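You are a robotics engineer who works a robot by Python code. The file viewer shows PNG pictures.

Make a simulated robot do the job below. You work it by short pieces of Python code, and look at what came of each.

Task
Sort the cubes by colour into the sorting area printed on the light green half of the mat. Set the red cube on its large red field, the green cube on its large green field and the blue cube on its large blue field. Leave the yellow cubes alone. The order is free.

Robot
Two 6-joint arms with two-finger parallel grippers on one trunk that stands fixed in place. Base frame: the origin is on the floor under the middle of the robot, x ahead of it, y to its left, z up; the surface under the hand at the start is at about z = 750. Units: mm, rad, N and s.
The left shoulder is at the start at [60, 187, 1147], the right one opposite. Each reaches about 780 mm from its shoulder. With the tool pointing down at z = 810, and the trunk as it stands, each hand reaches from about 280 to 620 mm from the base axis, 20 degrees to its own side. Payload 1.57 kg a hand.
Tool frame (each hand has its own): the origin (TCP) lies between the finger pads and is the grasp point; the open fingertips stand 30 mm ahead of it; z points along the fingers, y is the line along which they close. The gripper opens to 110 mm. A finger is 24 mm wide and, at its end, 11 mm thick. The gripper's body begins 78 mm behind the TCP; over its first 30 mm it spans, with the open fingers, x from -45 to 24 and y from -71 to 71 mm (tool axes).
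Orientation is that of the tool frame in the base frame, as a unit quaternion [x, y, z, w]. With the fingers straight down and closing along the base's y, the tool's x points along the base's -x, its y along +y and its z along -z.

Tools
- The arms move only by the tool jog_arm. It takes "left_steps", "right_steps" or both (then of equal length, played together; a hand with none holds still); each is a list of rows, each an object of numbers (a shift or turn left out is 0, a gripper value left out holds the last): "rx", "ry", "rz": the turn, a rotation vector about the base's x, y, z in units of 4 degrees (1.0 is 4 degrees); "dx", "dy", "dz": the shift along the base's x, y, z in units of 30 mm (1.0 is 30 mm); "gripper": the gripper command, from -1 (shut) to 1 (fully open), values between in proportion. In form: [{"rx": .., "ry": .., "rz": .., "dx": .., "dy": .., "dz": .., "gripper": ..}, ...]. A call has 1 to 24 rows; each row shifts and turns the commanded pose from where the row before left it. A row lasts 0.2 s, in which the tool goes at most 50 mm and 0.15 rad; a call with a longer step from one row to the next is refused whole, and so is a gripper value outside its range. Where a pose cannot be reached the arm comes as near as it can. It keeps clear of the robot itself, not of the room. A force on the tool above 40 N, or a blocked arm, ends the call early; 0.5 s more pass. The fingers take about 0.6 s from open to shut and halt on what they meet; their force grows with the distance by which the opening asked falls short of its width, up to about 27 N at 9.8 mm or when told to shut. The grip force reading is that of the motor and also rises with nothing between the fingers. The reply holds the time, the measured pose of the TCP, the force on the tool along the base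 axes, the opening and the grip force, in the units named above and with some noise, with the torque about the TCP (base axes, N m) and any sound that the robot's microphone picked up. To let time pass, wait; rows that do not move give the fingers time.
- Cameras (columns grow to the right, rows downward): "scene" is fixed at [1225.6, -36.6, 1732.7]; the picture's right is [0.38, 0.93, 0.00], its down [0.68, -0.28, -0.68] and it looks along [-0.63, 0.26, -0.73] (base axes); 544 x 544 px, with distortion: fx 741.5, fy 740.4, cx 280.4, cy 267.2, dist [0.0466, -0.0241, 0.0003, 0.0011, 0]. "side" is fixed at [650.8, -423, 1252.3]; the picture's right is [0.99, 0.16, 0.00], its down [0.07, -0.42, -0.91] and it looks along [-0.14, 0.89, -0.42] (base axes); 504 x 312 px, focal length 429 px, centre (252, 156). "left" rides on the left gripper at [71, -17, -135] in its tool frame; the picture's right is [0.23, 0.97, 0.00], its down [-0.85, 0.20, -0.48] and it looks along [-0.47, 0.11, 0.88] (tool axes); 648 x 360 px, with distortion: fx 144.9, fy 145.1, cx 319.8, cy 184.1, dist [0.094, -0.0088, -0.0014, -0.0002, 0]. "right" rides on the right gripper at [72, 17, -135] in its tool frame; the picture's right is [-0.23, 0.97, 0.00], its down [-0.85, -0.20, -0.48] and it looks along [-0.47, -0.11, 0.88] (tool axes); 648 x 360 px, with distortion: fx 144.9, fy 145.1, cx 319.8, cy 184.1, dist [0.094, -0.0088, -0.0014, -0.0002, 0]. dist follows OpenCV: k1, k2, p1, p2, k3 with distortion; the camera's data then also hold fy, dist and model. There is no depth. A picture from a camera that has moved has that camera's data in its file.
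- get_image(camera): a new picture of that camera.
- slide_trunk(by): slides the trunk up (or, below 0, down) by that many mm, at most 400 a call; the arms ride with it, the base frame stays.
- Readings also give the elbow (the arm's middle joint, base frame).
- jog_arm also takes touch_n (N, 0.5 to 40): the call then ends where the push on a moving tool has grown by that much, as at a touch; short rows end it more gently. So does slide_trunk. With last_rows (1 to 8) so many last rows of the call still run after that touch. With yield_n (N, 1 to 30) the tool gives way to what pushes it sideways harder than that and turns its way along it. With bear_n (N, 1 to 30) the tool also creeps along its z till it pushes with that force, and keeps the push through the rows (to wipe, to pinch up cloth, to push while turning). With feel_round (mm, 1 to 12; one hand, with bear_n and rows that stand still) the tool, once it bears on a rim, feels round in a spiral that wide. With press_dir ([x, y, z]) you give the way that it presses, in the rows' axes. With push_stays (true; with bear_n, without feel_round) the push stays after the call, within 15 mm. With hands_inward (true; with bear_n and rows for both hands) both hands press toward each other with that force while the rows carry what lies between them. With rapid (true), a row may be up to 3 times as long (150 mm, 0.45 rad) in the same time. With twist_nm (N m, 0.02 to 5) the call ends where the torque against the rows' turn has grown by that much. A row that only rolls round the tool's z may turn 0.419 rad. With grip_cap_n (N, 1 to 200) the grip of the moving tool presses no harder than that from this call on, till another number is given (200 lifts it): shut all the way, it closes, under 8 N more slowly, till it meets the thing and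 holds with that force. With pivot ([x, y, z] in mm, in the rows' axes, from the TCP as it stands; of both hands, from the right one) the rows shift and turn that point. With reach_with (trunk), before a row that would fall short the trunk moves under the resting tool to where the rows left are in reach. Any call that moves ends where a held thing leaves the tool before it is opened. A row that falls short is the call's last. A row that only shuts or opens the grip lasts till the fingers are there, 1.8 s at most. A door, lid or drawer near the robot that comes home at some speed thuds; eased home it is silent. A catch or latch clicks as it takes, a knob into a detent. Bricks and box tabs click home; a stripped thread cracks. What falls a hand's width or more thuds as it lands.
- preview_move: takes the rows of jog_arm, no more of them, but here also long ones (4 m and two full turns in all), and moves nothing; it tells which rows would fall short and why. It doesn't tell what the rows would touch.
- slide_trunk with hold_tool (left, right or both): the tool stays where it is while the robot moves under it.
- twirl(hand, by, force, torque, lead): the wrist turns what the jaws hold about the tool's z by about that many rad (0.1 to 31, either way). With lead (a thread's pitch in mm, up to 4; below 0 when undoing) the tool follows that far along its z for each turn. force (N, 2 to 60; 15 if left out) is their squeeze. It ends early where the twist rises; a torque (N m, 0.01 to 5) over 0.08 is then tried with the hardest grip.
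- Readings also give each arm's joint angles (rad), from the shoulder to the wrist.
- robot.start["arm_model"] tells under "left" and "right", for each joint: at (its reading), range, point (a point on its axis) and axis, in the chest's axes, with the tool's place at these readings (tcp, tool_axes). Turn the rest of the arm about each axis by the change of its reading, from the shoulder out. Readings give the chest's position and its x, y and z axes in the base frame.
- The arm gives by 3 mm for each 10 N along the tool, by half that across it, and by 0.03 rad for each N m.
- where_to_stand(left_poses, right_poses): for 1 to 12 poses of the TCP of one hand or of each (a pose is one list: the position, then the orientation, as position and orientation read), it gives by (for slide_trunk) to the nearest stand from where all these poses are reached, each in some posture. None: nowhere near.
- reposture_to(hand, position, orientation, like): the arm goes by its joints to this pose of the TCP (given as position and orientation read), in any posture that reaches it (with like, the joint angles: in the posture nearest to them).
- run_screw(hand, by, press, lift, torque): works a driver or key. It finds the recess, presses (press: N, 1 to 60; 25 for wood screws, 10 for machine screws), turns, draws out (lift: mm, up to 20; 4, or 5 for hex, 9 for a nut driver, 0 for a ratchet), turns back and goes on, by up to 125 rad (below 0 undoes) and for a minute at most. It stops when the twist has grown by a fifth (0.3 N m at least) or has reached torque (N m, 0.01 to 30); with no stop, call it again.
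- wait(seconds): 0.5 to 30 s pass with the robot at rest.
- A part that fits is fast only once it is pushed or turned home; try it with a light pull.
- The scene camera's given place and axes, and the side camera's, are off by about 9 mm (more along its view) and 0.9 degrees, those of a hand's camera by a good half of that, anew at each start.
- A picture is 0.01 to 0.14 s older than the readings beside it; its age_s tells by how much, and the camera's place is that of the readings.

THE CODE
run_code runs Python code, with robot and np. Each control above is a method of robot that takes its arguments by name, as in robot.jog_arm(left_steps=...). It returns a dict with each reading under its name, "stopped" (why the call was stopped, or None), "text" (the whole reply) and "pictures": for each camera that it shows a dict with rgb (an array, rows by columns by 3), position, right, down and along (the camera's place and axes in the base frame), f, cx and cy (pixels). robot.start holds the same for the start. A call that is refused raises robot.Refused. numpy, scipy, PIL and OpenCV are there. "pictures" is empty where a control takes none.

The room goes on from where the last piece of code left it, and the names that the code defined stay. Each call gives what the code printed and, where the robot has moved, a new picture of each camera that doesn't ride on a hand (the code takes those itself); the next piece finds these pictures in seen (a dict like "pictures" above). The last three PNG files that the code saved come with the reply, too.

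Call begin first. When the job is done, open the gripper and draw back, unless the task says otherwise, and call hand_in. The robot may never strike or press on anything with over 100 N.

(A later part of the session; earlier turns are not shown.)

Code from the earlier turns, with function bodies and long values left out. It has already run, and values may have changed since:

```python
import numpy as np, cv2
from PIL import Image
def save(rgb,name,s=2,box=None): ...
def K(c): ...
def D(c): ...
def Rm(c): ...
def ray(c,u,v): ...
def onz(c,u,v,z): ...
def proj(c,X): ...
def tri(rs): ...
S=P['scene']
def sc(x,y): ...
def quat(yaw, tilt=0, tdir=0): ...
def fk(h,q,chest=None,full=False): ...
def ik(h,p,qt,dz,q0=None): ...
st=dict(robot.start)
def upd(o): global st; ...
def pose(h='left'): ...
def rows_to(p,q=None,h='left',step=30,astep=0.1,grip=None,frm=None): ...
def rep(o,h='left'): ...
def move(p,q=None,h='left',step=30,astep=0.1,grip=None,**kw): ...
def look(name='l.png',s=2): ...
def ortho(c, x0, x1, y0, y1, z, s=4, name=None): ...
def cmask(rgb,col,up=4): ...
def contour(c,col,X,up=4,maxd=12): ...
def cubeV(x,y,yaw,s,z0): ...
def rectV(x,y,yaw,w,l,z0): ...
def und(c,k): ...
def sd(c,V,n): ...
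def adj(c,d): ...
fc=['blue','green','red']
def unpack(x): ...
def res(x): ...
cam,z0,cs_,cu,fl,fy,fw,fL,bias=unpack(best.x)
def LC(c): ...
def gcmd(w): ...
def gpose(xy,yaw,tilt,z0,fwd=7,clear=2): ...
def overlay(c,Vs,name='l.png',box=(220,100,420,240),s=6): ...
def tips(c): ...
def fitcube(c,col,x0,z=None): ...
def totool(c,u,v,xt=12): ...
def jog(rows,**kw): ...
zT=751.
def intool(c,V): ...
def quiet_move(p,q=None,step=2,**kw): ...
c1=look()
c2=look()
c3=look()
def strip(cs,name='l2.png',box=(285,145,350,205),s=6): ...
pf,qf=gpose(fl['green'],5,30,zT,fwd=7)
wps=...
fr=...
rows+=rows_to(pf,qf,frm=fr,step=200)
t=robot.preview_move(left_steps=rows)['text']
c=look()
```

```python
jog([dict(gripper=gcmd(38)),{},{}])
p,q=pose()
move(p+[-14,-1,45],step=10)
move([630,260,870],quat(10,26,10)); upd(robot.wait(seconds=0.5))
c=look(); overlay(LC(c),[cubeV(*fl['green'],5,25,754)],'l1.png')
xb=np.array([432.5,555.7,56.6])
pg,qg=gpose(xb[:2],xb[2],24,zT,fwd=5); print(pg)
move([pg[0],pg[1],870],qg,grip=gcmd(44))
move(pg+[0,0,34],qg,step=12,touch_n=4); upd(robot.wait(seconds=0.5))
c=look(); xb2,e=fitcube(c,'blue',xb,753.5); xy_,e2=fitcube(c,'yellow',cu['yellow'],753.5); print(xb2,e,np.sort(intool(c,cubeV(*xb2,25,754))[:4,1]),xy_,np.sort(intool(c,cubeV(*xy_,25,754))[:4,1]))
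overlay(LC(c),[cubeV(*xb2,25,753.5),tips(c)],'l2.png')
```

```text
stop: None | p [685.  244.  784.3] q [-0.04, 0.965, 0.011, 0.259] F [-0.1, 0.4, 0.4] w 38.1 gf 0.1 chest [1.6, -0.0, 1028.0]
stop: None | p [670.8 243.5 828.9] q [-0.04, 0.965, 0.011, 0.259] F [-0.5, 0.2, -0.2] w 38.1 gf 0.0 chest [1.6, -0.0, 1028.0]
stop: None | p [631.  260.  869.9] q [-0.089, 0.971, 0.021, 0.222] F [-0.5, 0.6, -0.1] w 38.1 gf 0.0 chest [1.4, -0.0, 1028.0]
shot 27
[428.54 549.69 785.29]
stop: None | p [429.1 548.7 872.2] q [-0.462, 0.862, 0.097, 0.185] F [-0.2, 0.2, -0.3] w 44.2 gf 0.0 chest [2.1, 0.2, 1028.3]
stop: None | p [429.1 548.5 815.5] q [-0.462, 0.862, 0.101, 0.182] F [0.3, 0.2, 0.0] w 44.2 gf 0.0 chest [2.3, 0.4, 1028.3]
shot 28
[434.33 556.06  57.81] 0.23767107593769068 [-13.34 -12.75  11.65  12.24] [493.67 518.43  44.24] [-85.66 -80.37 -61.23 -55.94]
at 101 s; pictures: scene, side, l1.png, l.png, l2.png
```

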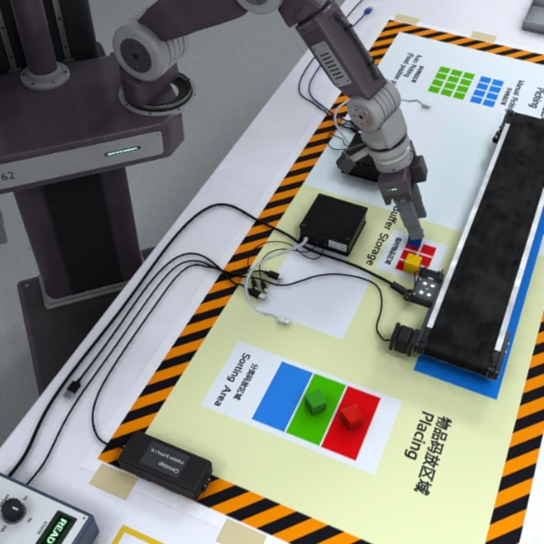

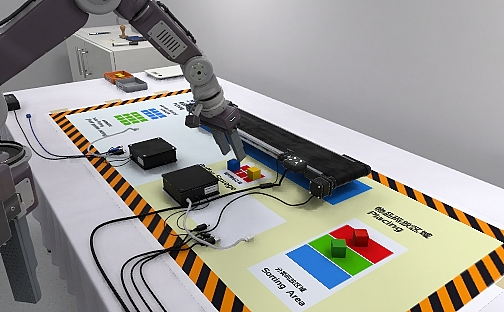

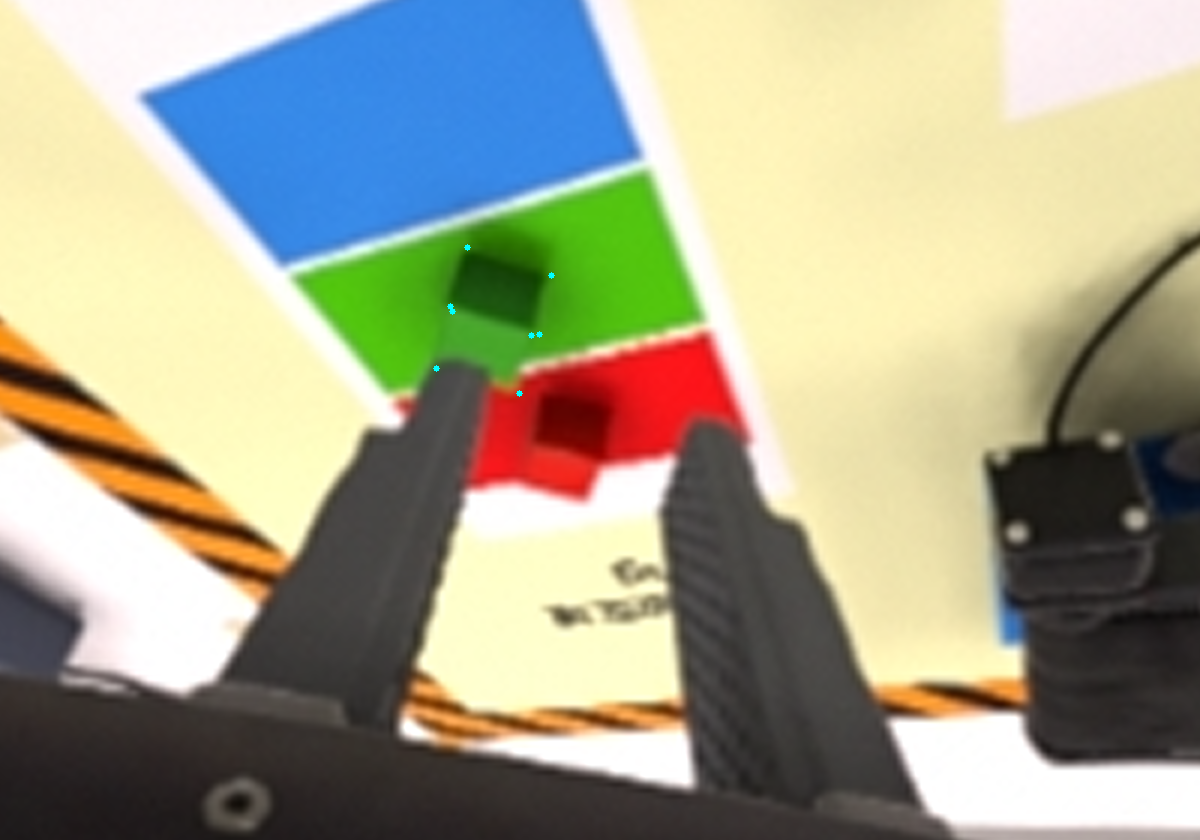

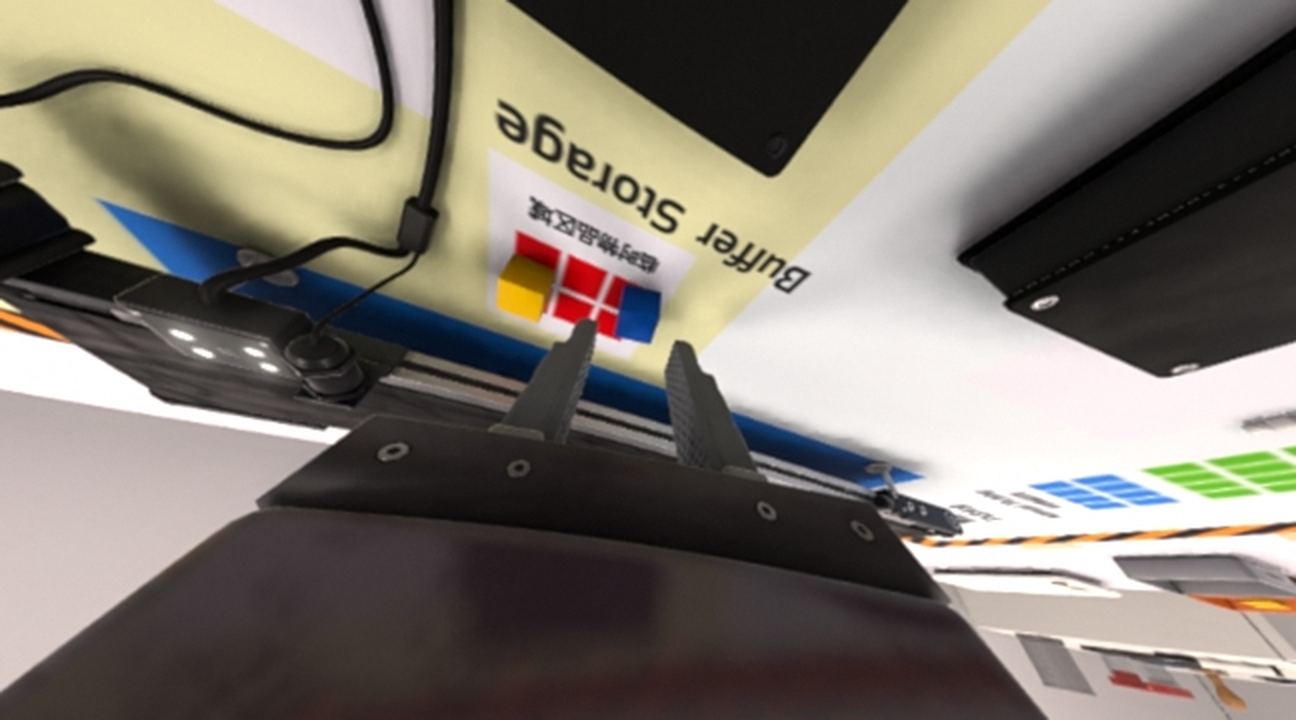

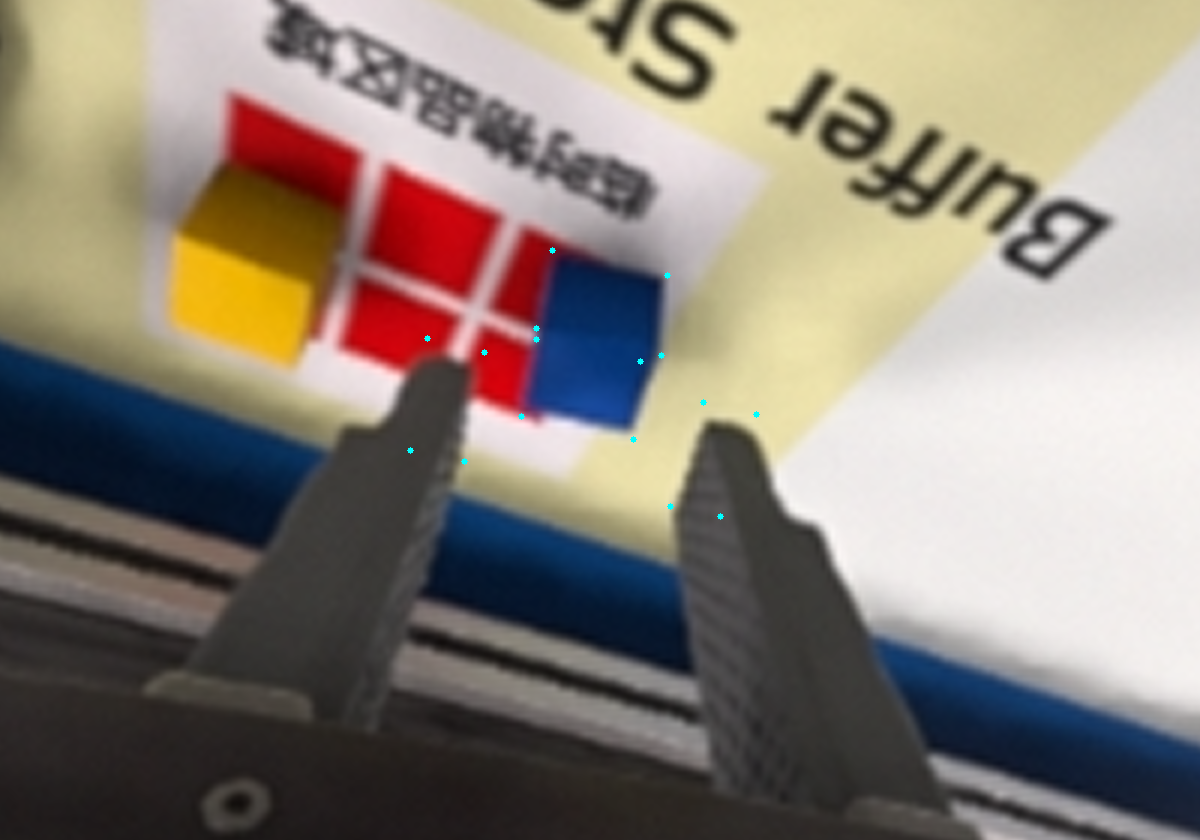

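```python
pg,qg=gpose(xb2[:2],57,24,zT,fwd=5)
quiet_move(pg+[0,0,10],qg,step=6,touch_n=3)
quiet_move(pg+[0,0,-8],qg,step=2,touch_n=2.5); upd(robot.wait(seconds=0.5)); rep(st)
c=look(); x3,e=fitcube(c,'blue',xb2,753); print(x3,e,intool(c,cubeV(*x3,25,753)).mean(0)); overlay(LC(c),[cubeV(*x3,25,753),tips(c)],'l2.png')
```

```text
stop: None | p [429.9 550.8 795.8] q [-0.466, 0.859, 0.1, 0.185] F [0.4, 0.2, -0.8] w 44.2 gf 0.1 chest [2.2, 0.3, 1028.3]
stop: stopped in row 9 (left hand): the force on the tool changed by as much as was asked; the commanded pose now lies on the row's line, as far along as the tool got | p [429.7 551.  783.9] q [-0.468, 0.859, 0.1, 0.183] F [-0.8, 0.2, 1.1] w 44.0 gf 0.6 chest [2.0, 0.2, 1028.3]
stop: None | p [429.5 551.1 783.9] q [-0.467, 0.859, 0.099, 0.183] F [1.1, 0.2, 0.9] w 43.7 gf 0.1 chest [2.3, 0.1, 1028.3]
shot 29
[432.38 556.92  55.81] 0.42983955201748153 [ 1.6   0.77 19.43]
at 105 s; pictures: scene, side, l.png, l2.png
```

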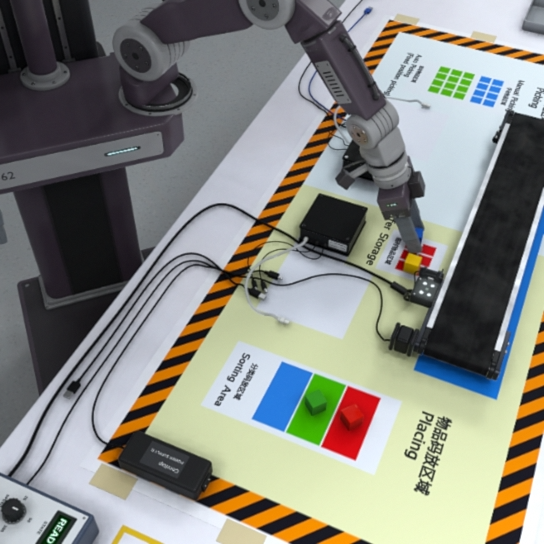

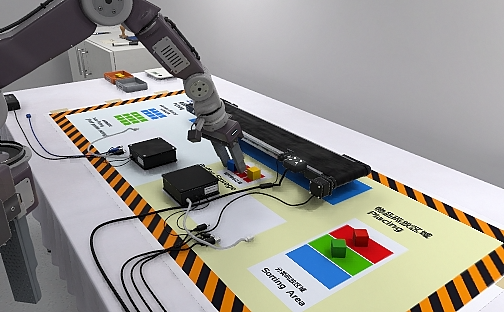

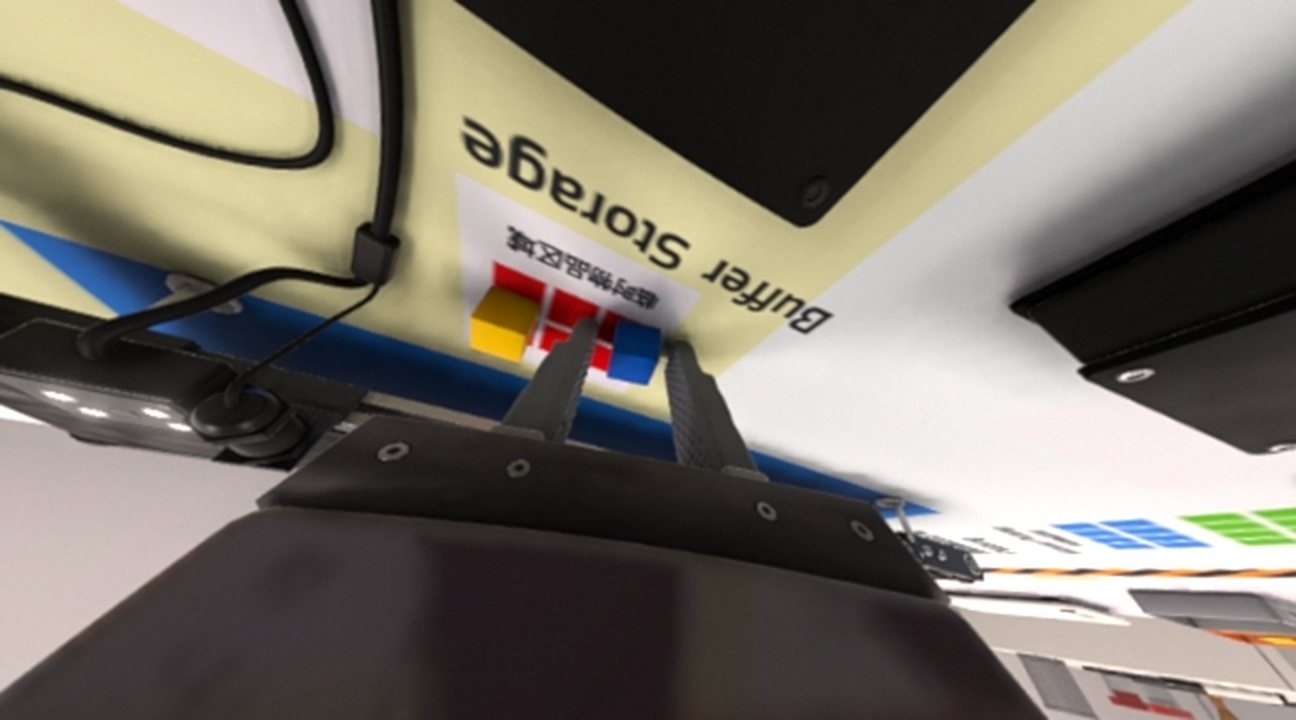

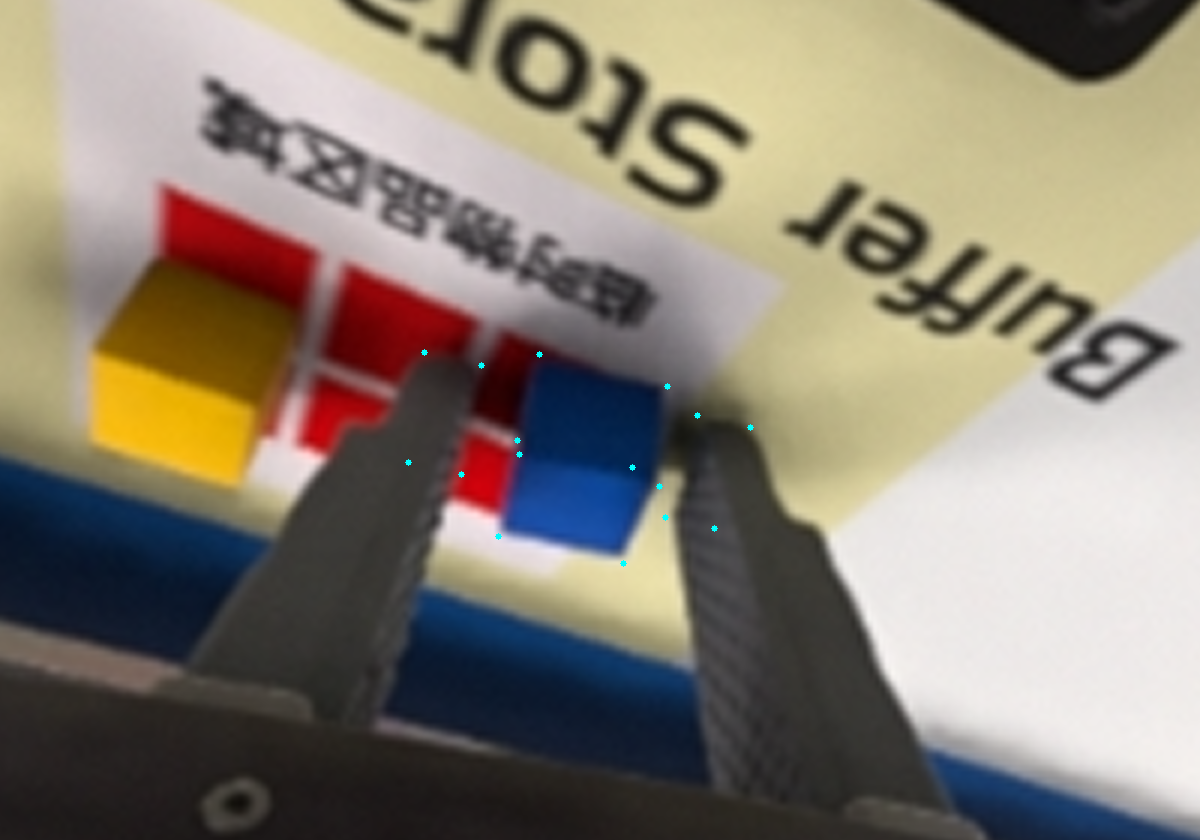

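```python
jog([dict(dz=1/30),{}])
jog([dict(gripper=-1),{},{},{}],grip_cap_n=24)
c1=look()
jog([dict(dz=5/30)]*3)
c2=look()
upd(robot.wait(seconds=1.5)); rep(st)
c3=look()
strip([c1,c2,c3])
```

```text
stop: None | p [429.5 551.  783.5] q [-0.468, 0.859, 0.099, 0.183] F [-0.1, 0.1, -0.3] w 43.9 gf 0.0 chest [2.1, 0.3, 1028.3]
stop: None | p [430.2 550.8 784.2] q [-0.469, 0.859, 0.099, 0.18] F [0.8, 0.0, 0.4] w 24.1 gf 23.8 chest [2.1, 0.2, 1028.3]
shot 30
stop: None | p [430.6 550.6 799.7] q [-0.469, 0.859, 0.099, 0.18] F [-0.4, 0.0, -0.8] w 24.1 gf 24.4 chest [2.2, 0.3, 1028.3]
shot 31
stop: None | p [430.5 550.6 799.5] q [-0.469, 0.859, 0.099, 0.18] F [0.7, -0.1, -0.6] w 24.1 gf 23.5 chest [2.2, 0.3, 1028.3]
shot 32
at 110 s; pictures: scene, side, l.png, l2.png
```

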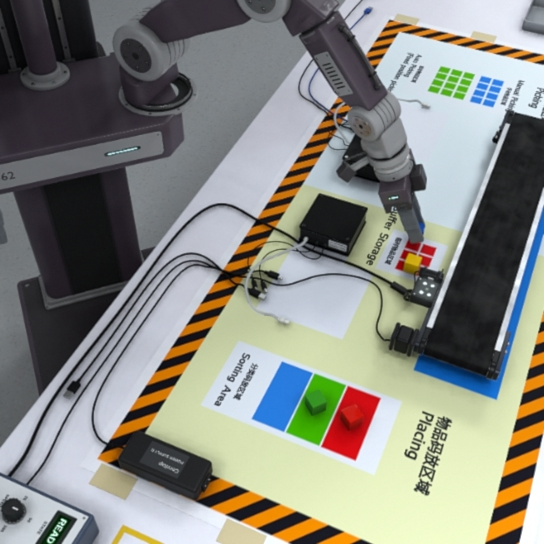

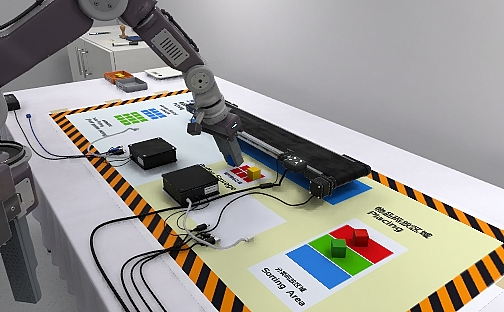

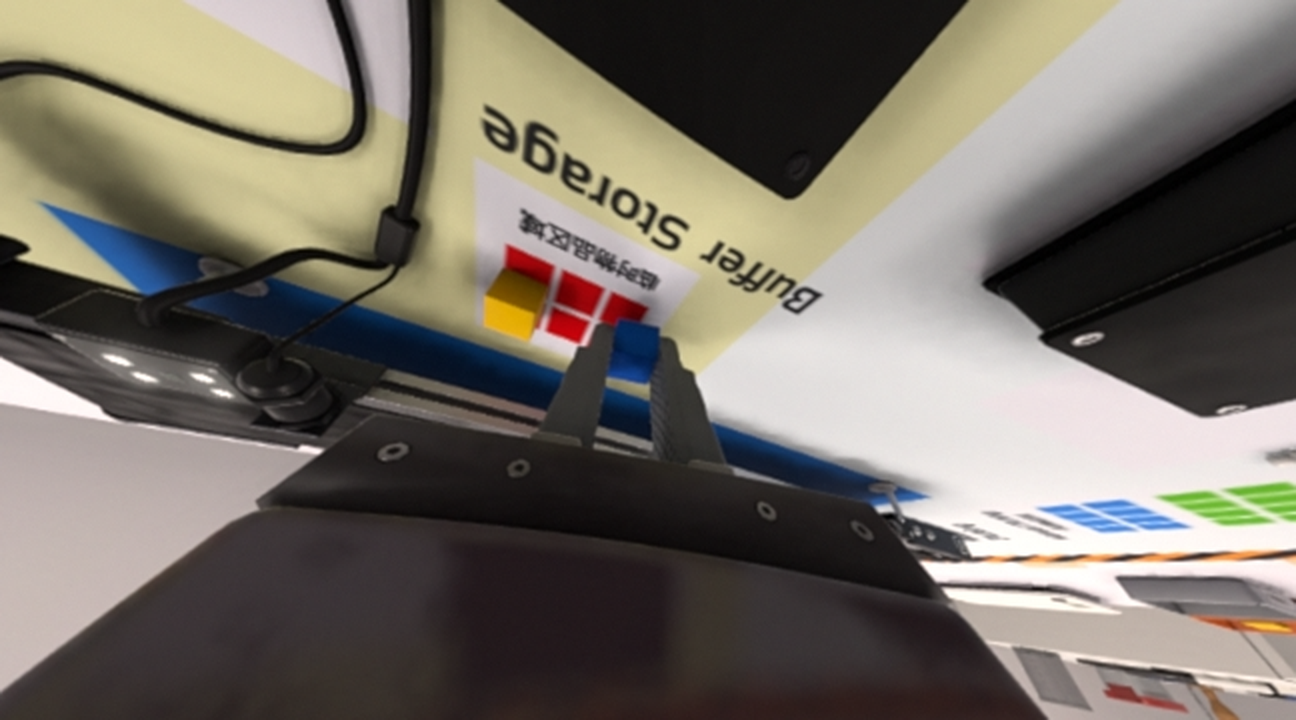

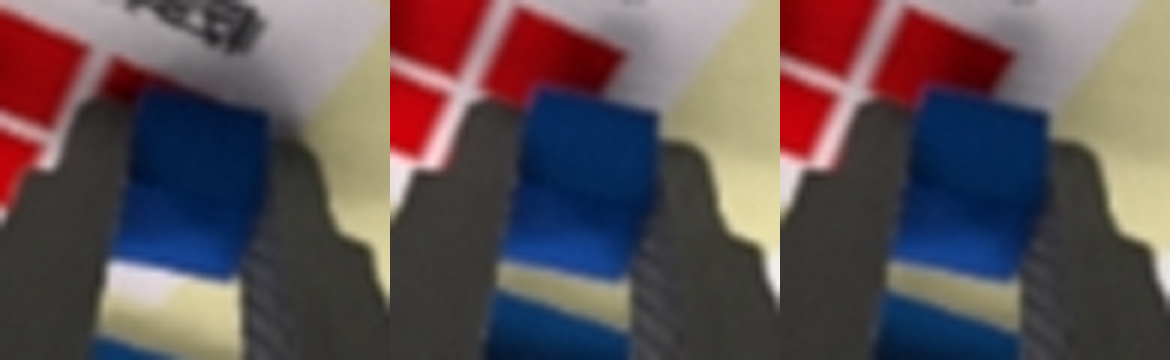

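```python
pf,qf=gpose(fl['blue'],5,24,zT,fwd=5); print(pf)
wps=[([422,540,852],quat(57,24,57)),([440,470,855],quat(42,24,42)),([580,300,840],quat(14,24,14)),([pf[0],pf[1],815],qf)]
fr=pose(); rows=[]
for p,q in wps: rows+=rows_to(p,q,frm=fr,step=200,astep=1); fr=(np.array(p,float),q)
rows+=rows_to(pf,qf,frm=fr,step=200)
t=robot.preview_move(left_steps=rows)['text'];print(t)
if 'every row is in reach' in t:
    for i,(p,q) in enumerate(wps):
        o=move(p,q,step=8 if i==0 else 16,astep=0.07)
        if o['stopped'] or st['left_grip_width']<20: break
    upd(robot.wait(seconds=0.5))
    c=look(); overlay(LC(c),[rectV(*fl[k],fy,fw,fL,754) for k in fc]+[cubeV(*fl['blue'],5,25,754)],'l2.png')
```

```text
[647.22 205.25 785.29]
every row is in reach
stop: None | p [421.7 540.8 851.8] q [-0.464, 0.861, 0.1, 0.184] F [0.9, 0.4, -1.6] w 24.1 gf 25.0 chest [2.2, 0.2, 1028.3]
stop: None | p [440.5 467.7 854.9] q [-0.353, 0.912, 0.075, 0.193] F [0.2, -0.2, -0.6] w 24.1 gf 24.0 chest [2.1, 0.1, 1028.3]
stop: None | p [580.6 300.4 839.2] q [-0.119, 0.97, 0.022, 0.21] F [-0.6, 0.8, 0.1] w 24.1 gf 24.2 chest [2.5, -0.3, 1028.3]
stop: None | p [647.4 206.8 815. ] q [-0.041, 0.977, 0.011, 0.207] F [-0.9, -0.2, -0.6] w 24.1 gf 24.0 chest [1.4, -0.6, 1028.3]
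shot 33
at 120 s; pictures: scene, side, l.png, l2.png
```

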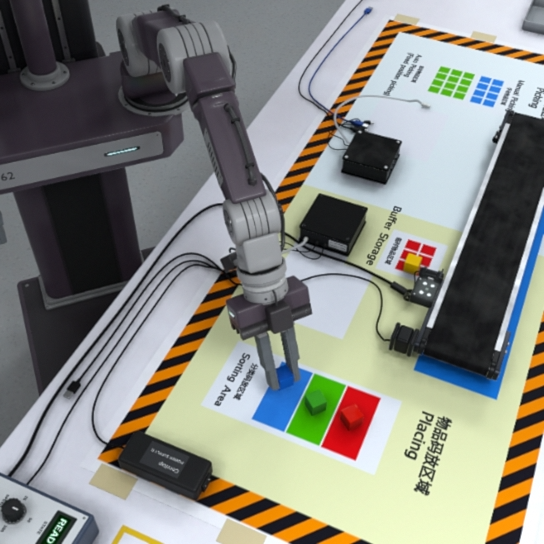

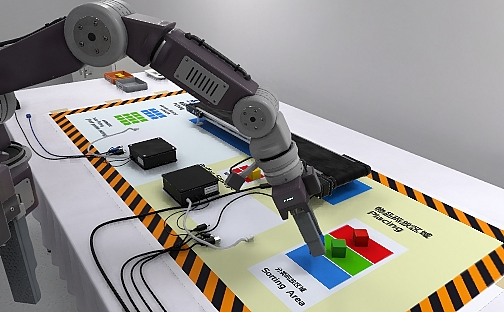

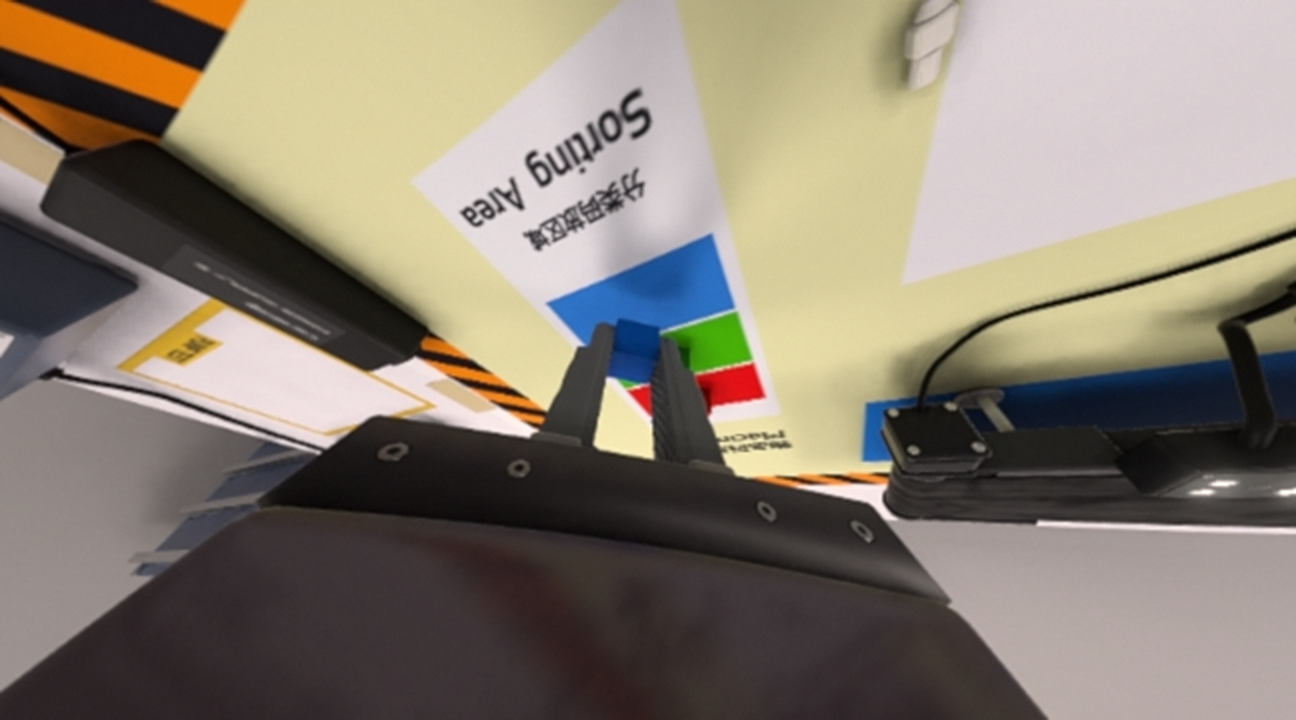

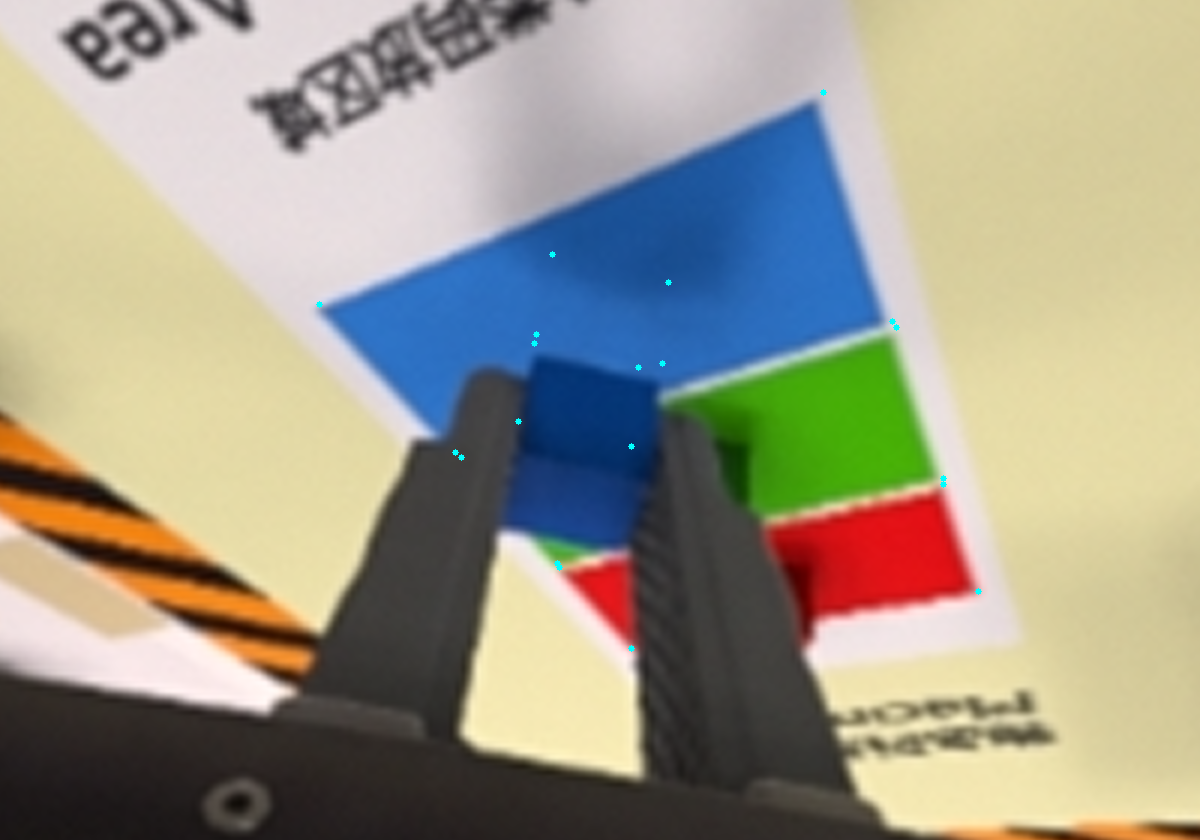

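```python
quiet_move([pf[0],pf[1],794],qf,step=6,touch_n=3)
o=quiet_move([pf[0],pf[1],777],qf,step=2,touch_n=2.5); upd(robot.wait(seconds=0.5)); rep(st)
c=look(); overlay(LC(c),[cubeV(*fl['blue'],5,25,753)],'l1.png')
if o['stopped'] and st['left_position'][2]<786.5:
    jog([dict(gripper=gcmd(38)),{},{}])
    p,q=pose()
    move(p+[-12,-1,48],step=10)
    move([650,235,890],quat(8,24,8),grip=1); upd(robot.wait(seconds=0.5))
    c=look(); ortho(LC(c),590,800,130,360,753.5,4,'l2.png')
```

```text
stop: None | p [647.  204.9 794.7] q [-0.041, 0.977, 0.011, 0.207] F [0.7, 0.1, -0.1] w 24.1 gf 24.3 chest [1.5, -0.6, 1028.3]
stop: stopped in row 8 (left hand): the force on the tool changed by as much as was asked; the commanded pose now lies on the row's line, as far along as the tool got | p [648.  203.6 784.3] q [-0.046, 0.978, 0.007, 0.204] F [0.2, 0.1, -0.6] w 24.1 gf 24.0 chest [1.4, -0.7, 1028.3]
stop: None | p [648.  203.5 784.3] q [-0.046, 0.978, 0.007, 0.204] F [0.5, -0.9, 0.5] w 24.1 gf 23.8 chest [1.4, -0.7, 1028.3]
shot 34
stop: None | p [647.8 204.1 784.3] q [-0.048, 0.977, 0.006, 0.209] F [-0.5, -0.1, -0.2] w 38.1 gf 0.0 chest [1.5, -0.6, 1028.3]
stop: None | p [634.3 202.4 830.8] q [-0.048, 0.977, 0.006, 0.209] F [0.1, -0.1, -0.1] w 38.1 gf 0.0 chest [1.4, -0.7, 1028.3]
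stop: None | p [650.6 236.3 891.1] q [-0.064, 0.977, 0.013, 0.204] F [-1.2, -0.2, 0.3] w 109.6 gf 0.1 chest [1.4, -0.6, 1028.3]
shot 35
at 128 s; pictures: scene, side, l1.png, l.png, l2.png
```

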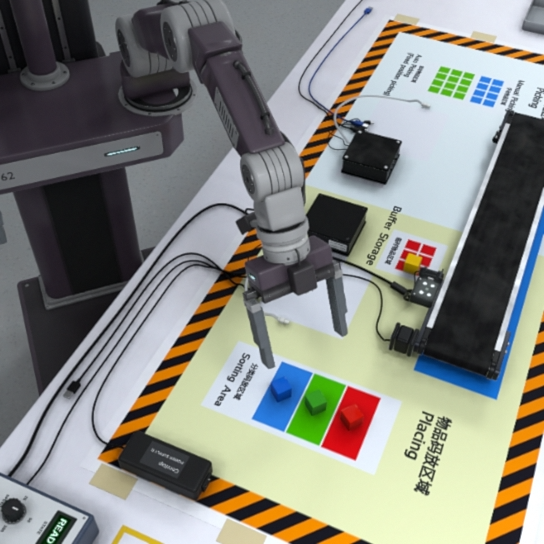

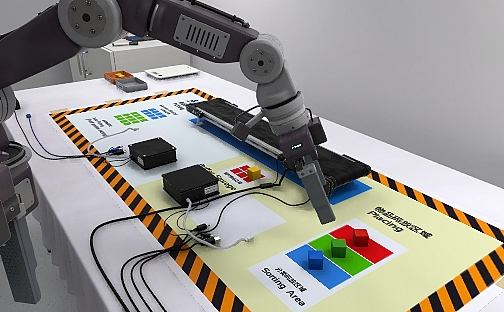

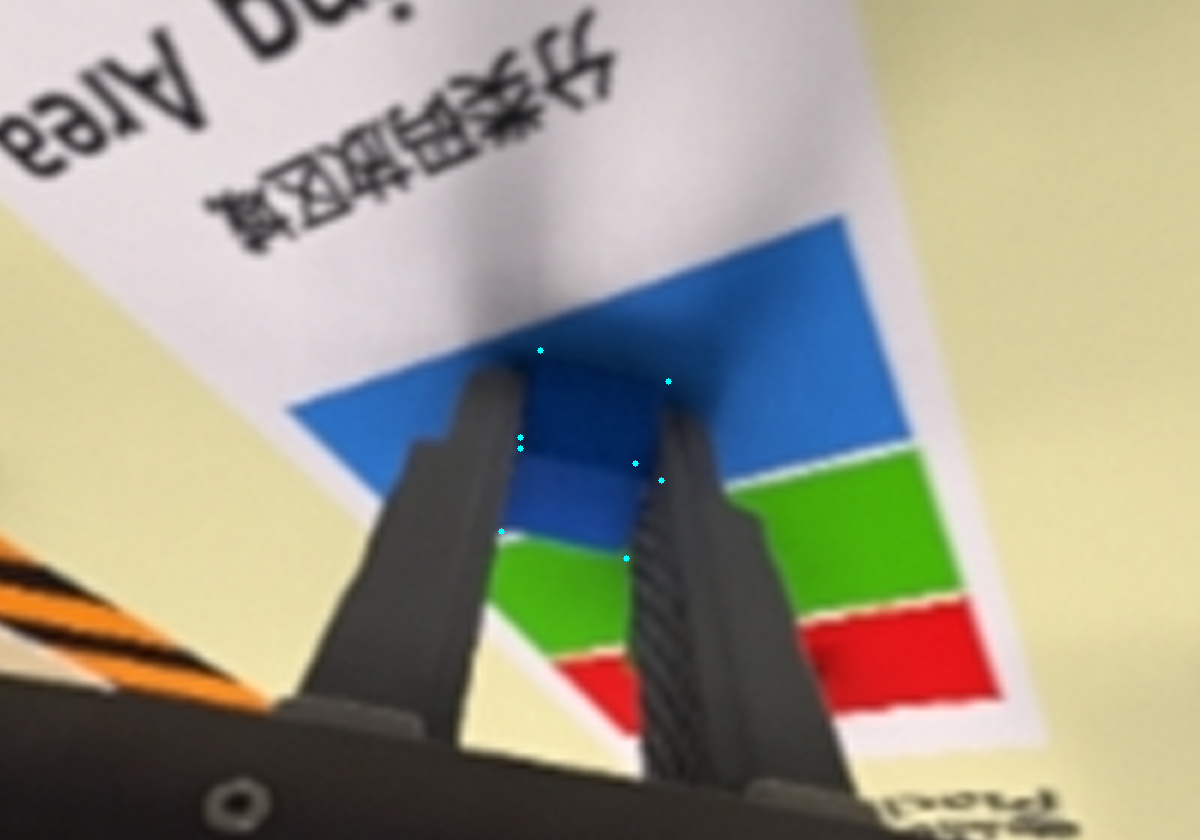

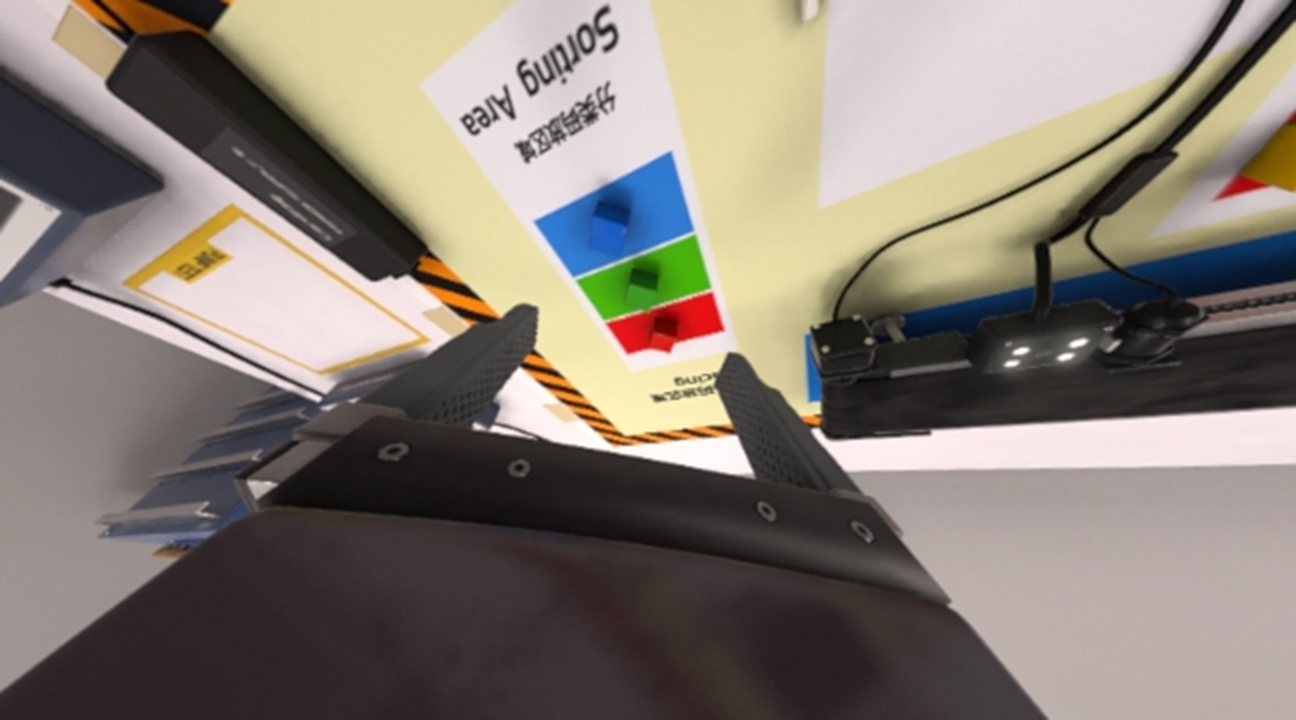

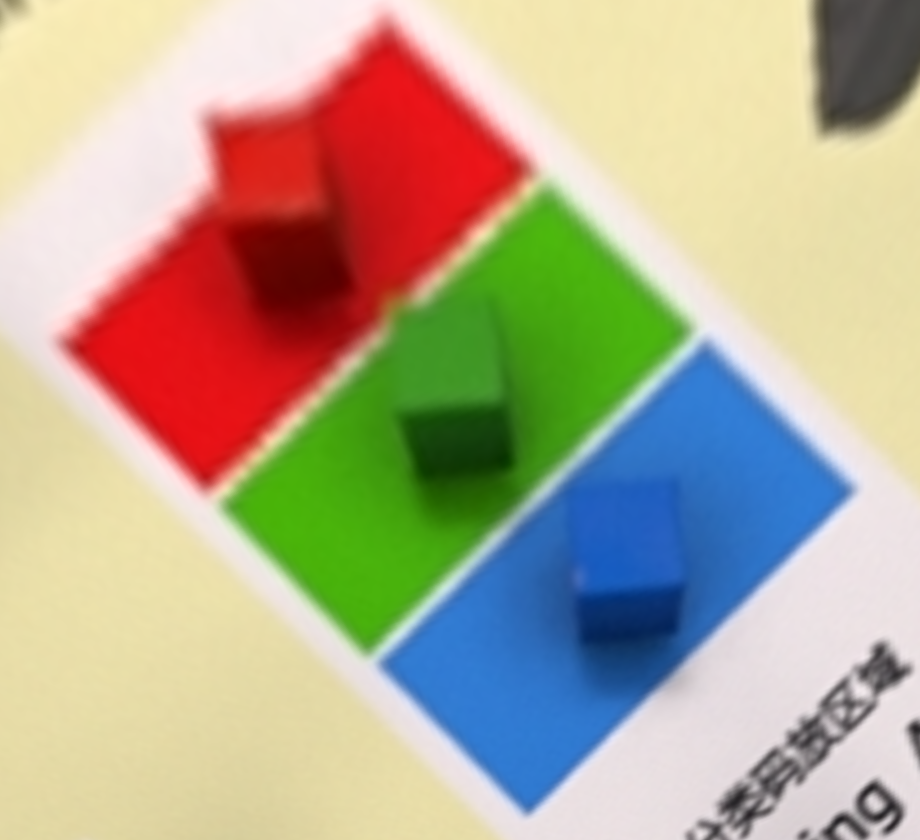

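```python
move([430,260,1000],quat(5,0,0))
upd(robot.wait(seconds=1))
Sn=robot.get_image(camera='scene')['pictures']['scene']
a=Image.fromarray(S['rgb']).crop((180,130,520,500)).resize((680,740),Image.LANCZOS)
b=Image.fromarray(Sn['rgb']).crop((180,130,520,500)).resize((680,740),Image.LANCZOS)
Image.fromarray(np.hstack([a,b])).save('cmp.png')
for cc in (S,Sn): print('yellow px',contour(adj(cc,cam['S']),'yellow',[492,518.7,766]).mean(0))
```

```text
stop: None | p [430.7 260.1 998.1] q [-0.044, 0.999, 0.002, 0.002] F [0.2, 0.4, 0.1] w 109.6 gf 0.0 chest [1.1, -0.5, 1028.3]
yellow px [411.98 263.18]
yellow px [412.05 263.48]
at 132 s; pictures: scene, side, cmp.png
```

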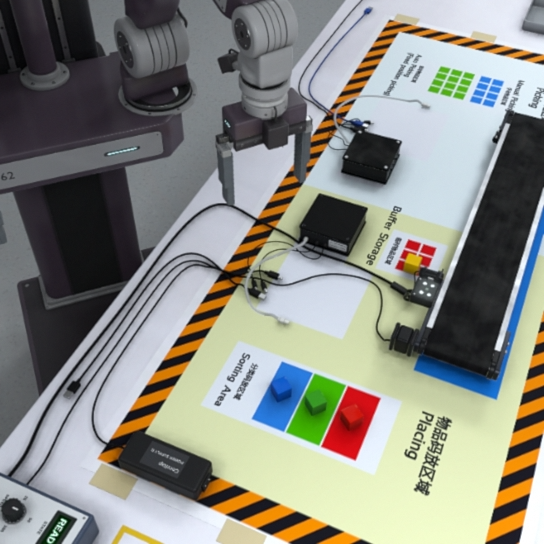

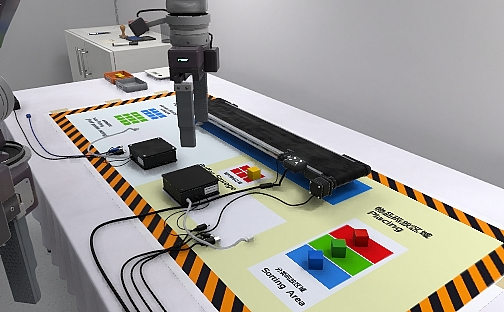

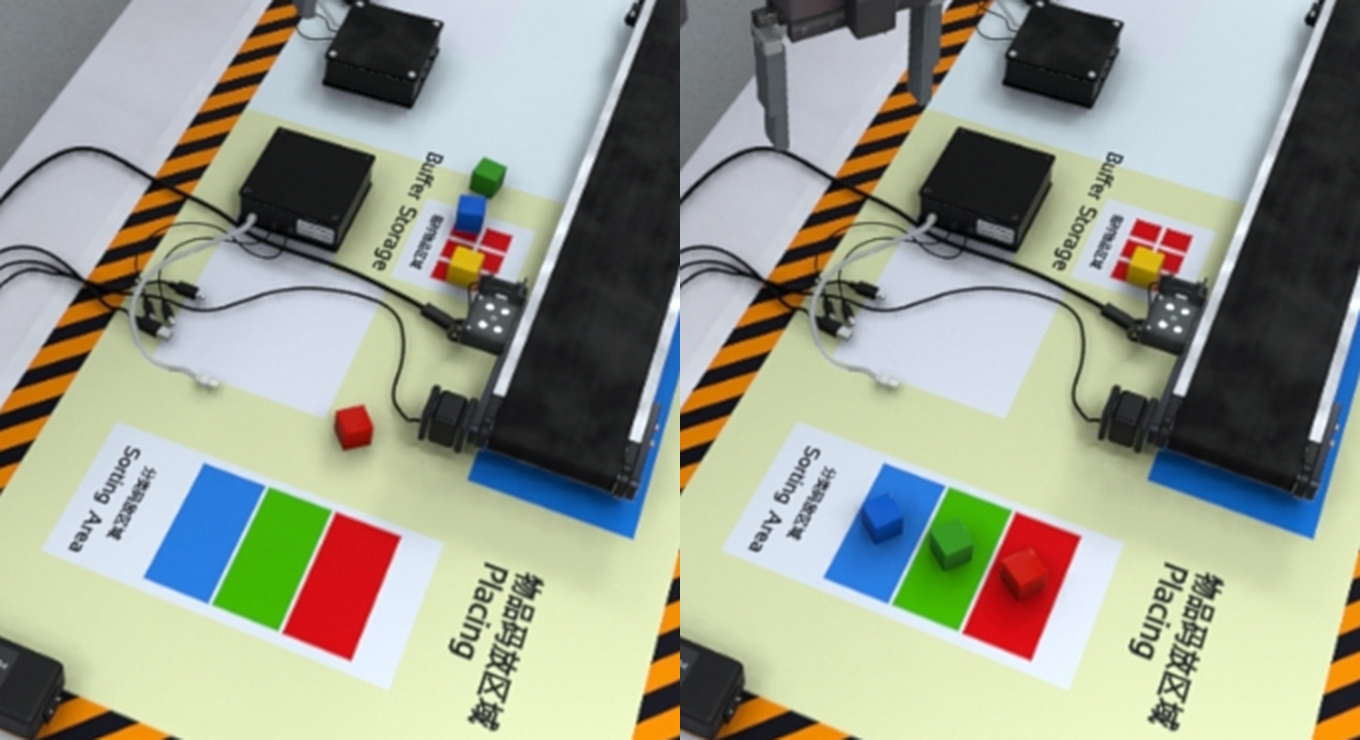

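Request:
hand_in()

```text
Handed in.
```

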